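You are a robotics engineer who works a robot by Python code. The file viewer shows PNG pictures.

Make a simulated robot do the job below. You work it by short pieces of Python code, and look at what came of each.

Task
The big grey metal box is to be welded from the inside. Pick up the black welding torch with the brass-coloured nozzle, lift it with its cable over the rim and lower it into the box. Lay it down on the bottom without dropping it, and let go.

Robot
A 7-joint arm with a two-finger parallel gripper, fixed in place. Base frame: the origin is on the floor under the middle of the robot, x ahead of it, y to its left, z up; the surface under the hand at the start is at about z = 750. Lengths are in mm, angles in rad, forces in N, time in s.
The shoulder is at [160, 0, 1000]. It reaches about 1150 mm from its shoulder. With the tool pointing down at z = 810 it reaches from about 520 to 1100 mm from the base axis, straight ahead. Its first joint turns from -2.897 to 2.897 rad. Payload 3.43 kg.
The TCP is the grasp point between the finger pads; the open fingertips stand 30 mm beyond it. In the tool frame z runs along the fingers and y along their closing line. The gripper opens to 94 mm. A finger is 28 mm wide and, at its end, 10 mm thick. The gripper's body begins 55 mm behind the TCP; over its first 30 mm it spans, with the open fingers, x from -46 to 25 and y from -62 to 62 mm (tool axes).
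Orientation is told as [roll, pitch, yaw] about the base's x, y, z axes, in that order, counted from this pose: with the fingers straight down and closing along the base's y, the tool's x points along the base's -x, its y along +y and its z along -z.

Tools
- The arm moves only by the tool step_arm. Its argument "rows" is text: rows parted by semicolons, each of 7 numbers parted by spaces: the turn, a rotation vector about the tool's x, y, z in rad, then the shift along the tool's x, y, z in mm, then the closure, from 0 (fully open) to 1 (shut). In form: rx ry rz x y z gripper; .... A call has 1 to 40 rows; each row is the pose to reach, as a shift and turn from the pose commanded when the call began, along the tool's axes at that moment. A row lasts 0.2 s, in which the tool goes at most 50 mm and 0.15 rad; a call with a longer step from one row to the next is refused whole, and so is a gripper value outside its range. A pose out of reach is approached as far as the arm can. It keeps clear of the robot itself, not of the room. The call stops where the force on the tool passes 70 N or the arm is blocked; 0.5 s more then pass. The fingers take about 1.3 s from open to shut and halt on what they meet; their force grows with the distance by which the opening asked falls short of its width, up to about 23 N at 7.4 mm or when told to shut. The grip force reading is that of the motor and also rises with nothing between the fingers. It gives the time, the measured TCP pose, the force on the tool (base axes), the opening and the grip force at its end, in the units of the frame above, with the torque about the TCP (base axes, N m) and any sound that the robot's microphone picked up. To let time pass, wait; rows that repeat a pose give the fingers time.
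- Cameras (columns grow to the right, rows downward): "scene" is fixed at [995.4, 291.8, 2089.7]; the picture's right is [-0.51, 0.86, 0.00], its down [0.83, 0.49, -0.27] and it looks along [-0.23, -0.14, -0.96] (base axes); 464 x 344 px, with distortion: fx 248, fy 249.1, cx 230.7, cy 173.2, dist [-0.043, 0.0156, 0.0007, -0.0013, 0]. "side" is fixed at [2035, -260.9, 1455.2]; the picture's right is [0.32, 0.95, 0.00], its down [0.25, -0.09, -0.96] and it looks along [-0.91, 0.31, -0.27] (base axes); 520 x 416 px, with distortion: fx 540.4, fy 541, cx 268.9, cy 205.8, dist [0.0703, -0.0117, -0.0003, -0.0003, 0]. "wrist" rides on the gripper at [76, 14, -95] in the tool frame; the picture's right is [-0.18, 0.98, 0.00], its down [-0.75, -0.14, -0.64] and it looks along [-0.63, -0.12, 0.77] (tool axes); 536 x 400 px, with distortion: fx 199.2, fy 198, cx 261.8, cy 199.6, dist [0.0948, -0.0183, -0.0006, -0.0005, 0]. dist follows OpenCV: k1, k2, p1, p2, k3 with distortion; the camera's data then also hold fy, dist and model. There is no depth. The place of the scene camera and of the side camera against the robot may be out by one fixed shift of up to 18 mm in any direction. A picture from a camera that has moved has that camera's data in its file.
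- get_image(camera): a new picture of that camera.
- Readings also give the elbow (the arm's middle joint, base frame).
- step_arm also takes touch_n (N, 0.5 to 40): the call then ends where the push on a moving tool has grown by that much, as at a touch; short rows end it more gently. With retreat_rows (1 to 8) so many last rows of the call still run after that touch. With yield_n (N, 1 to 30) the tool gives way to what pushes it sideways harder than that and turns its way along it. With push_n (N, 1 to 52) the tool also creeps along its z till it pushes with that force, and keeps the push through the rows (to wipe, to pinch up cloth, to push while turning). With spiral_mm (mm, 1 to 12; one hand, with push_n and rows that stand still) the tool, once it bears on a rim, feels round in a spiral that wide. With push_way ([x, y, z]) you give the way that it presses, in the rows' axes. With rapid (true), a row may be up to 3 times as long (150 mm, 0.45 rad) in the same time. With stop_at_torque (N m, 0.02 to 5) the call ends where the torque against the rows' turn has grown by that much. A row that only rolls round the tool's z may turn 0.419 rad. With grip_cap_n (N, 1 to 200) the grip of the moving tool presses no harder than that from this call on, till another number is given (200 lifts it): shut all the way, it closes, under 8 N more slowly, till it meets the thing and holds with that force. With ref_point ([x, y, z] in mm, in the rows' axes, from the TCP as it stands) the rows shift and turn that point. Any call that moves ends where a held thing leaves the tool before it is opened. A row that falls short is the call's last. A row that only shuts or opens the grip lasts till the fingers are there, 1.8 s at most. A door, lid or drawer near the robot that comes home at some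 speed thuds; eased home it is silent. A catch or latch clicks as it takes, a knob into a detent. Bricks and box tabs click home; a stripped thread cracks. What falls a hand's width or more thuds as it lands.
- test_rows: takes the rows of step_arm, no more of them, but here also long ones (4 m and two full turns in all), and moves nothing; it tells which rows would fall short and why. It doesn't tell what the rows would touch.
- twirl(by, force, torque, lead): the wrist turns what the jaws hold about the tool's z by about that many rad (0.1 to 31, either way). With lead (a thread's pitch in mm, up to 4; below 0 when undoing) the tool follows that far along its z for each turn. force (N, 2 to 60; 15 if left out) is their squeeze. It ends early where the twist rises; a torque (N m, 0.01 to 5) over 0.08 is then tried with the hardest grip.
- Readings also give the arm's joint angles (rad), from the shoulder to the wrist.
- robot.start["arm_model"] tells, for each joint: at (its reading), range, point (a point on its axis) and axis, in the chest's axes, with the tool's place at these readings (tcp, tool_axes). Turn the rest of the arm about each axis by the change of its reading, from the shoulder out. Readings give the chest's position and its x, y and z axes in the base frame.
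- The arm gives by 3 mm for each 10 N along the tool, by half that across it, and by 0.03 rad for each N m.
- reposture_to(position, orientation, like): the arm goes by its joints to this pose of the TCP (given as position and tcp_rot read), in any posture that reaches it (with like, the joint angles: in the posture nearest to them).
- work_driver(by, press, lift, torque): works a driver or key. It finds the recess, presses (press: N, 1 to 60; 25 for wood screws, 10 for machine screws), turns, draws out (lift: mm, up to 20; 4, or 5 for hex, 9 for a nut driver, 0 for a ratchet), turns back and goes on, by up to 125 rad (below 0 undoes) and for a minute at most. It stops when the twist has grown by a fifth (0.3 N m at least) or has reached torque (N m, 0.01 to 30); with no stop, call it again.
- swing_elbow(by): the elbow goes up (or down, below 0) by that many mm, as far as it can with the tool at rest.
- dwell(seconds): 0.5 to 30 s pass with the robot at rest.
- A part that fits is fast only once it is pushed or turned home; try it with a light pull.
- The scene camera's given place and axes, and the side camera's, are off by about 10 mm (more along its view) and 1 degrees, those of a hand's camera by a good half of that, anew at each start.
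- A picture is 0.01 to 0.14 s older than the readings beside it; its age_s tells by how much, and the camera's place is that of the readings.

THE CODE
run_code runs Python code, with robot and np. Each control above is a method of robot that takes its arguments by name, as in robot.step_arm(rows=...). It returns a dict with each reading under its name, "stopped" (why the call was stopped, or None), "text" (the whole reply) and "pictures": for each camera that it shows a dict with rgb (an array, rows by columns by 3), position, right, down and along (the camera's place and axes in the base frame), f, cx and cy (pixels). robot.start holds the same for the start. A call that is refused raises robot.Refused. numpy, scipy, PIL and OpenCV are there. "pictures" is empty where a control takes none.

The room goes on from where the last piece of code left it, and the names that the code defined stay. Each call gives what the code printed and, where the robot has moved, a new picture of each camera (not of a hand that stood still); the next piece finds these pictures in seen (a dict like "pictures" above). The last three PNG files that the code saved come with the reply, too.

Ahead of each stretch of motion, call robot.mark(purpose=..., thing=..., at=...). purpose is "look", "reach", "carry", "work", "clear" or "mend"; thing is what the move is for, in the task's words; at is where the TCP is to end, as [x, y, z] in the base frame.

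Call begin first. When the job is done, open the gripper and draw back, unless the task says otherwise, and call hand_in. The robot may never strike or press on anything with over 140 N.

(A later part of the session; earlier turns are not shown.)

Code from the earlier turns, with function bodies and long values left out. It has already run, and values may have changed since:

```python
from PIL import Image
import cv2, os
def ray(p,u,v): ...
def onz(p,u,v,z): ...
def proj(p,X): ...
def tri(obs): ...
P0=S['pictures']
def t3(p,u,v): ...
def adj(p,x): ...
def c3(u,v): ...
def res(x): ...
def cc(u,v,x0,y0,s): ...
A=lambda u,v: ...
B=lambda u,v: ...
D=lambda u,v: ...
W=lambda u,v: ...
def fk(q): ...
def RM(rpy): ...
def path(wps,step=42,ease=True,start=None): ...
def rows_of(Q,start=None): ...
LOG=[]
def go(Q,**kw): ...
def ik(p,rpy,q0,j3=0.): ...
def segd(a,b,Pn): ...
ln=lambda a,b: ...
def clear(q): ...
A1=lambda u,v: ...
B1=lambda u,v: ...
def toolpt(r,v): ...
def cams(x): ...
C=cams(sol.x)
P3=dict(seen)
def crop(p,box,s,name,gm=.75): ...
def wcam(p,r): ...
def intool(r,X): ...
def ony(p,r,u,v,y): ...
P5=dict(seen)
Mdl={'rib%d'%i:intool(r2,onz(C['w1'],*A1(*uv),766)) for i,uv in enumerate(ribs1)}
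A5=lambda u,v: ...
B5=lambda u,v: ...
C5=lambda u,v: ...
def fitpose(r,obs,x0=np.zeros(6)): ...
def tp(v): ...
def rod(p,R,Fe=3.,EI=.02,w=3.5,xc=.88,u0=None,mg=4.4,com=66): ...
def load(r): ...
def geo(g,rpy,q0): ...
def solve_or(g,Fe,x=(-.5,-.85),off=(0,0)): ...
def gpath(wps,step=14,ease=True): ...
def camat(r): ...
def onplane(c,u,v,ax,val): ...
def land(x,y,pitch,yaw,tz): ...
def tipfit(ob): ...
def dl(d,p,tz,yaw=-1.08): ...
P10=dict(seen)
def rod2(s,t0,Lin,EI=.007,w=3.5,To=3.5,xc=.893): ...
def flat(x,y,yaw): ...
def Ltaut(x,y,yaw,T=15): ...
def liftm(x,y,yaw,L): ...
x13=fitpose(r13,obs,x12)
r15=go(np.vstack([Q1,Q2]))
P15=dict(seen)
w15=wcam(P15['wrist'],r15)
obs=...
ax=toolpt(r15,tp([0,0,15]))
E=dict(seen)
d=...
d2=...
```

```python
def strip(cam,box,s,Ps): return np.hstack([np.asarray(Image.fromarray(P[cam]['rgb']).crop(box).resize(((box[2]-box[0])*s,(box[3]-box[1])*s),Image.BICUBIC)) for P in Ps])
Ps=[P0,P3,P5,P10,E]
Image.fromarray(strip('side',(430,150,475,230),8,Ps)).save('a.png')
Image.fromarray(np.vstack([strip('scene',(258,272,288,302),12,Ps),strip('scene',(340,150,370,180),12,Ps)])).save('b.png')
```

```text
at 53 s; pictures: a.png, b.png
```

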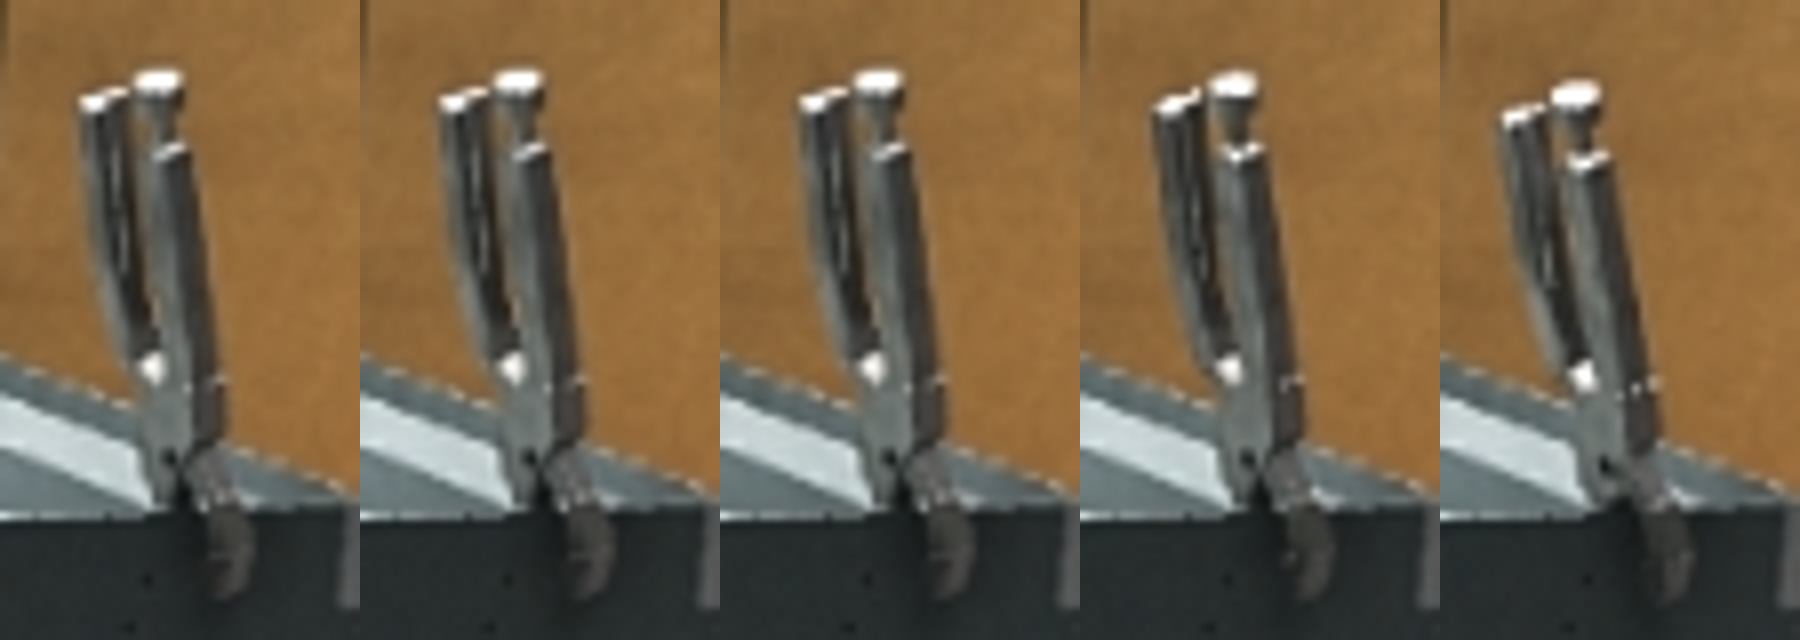

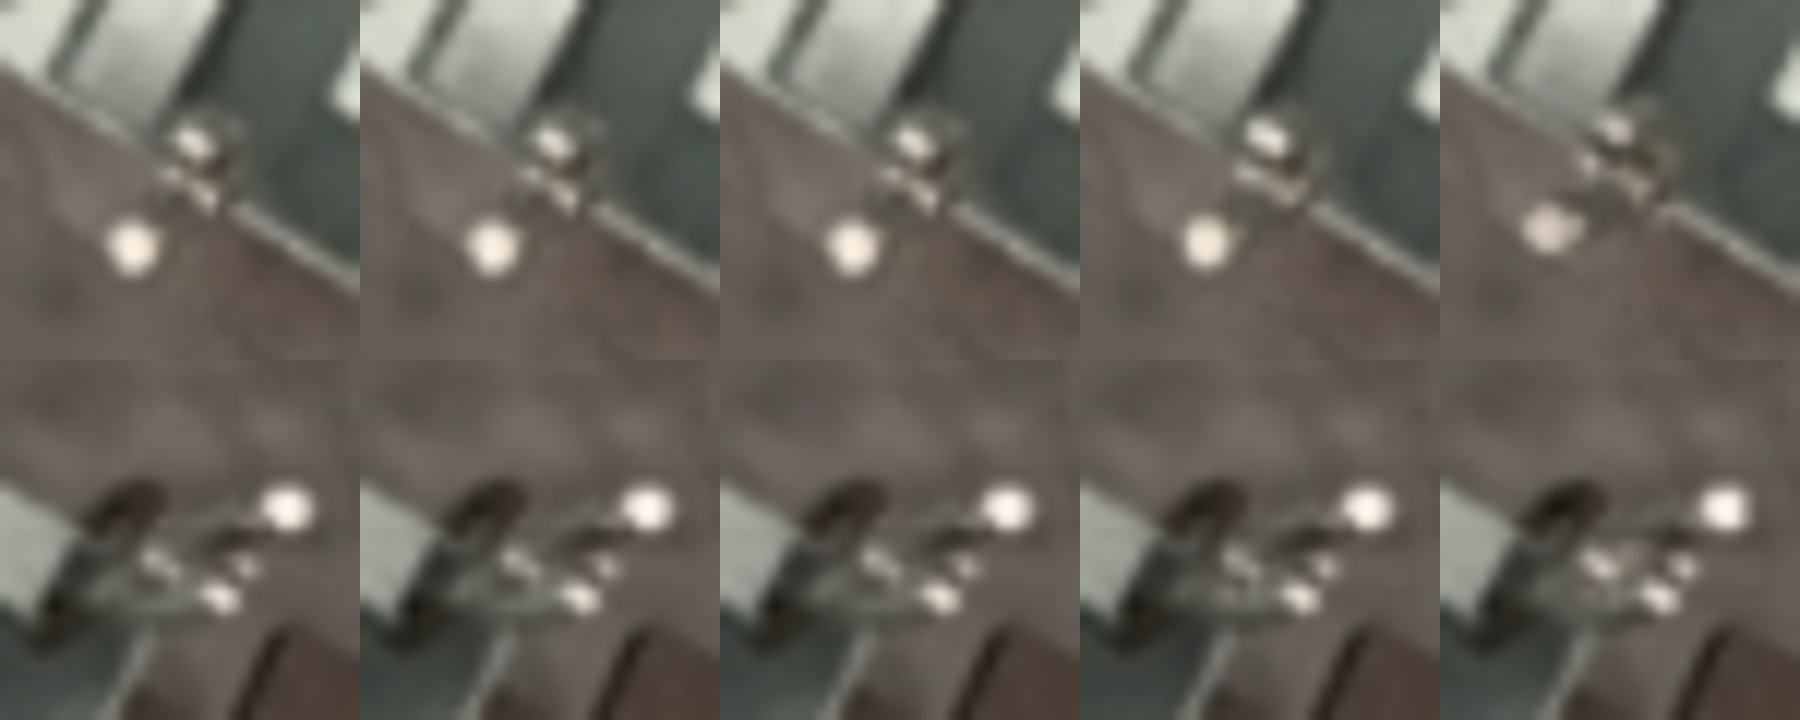

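Request:
hand_in()

```text
Handed in.
```

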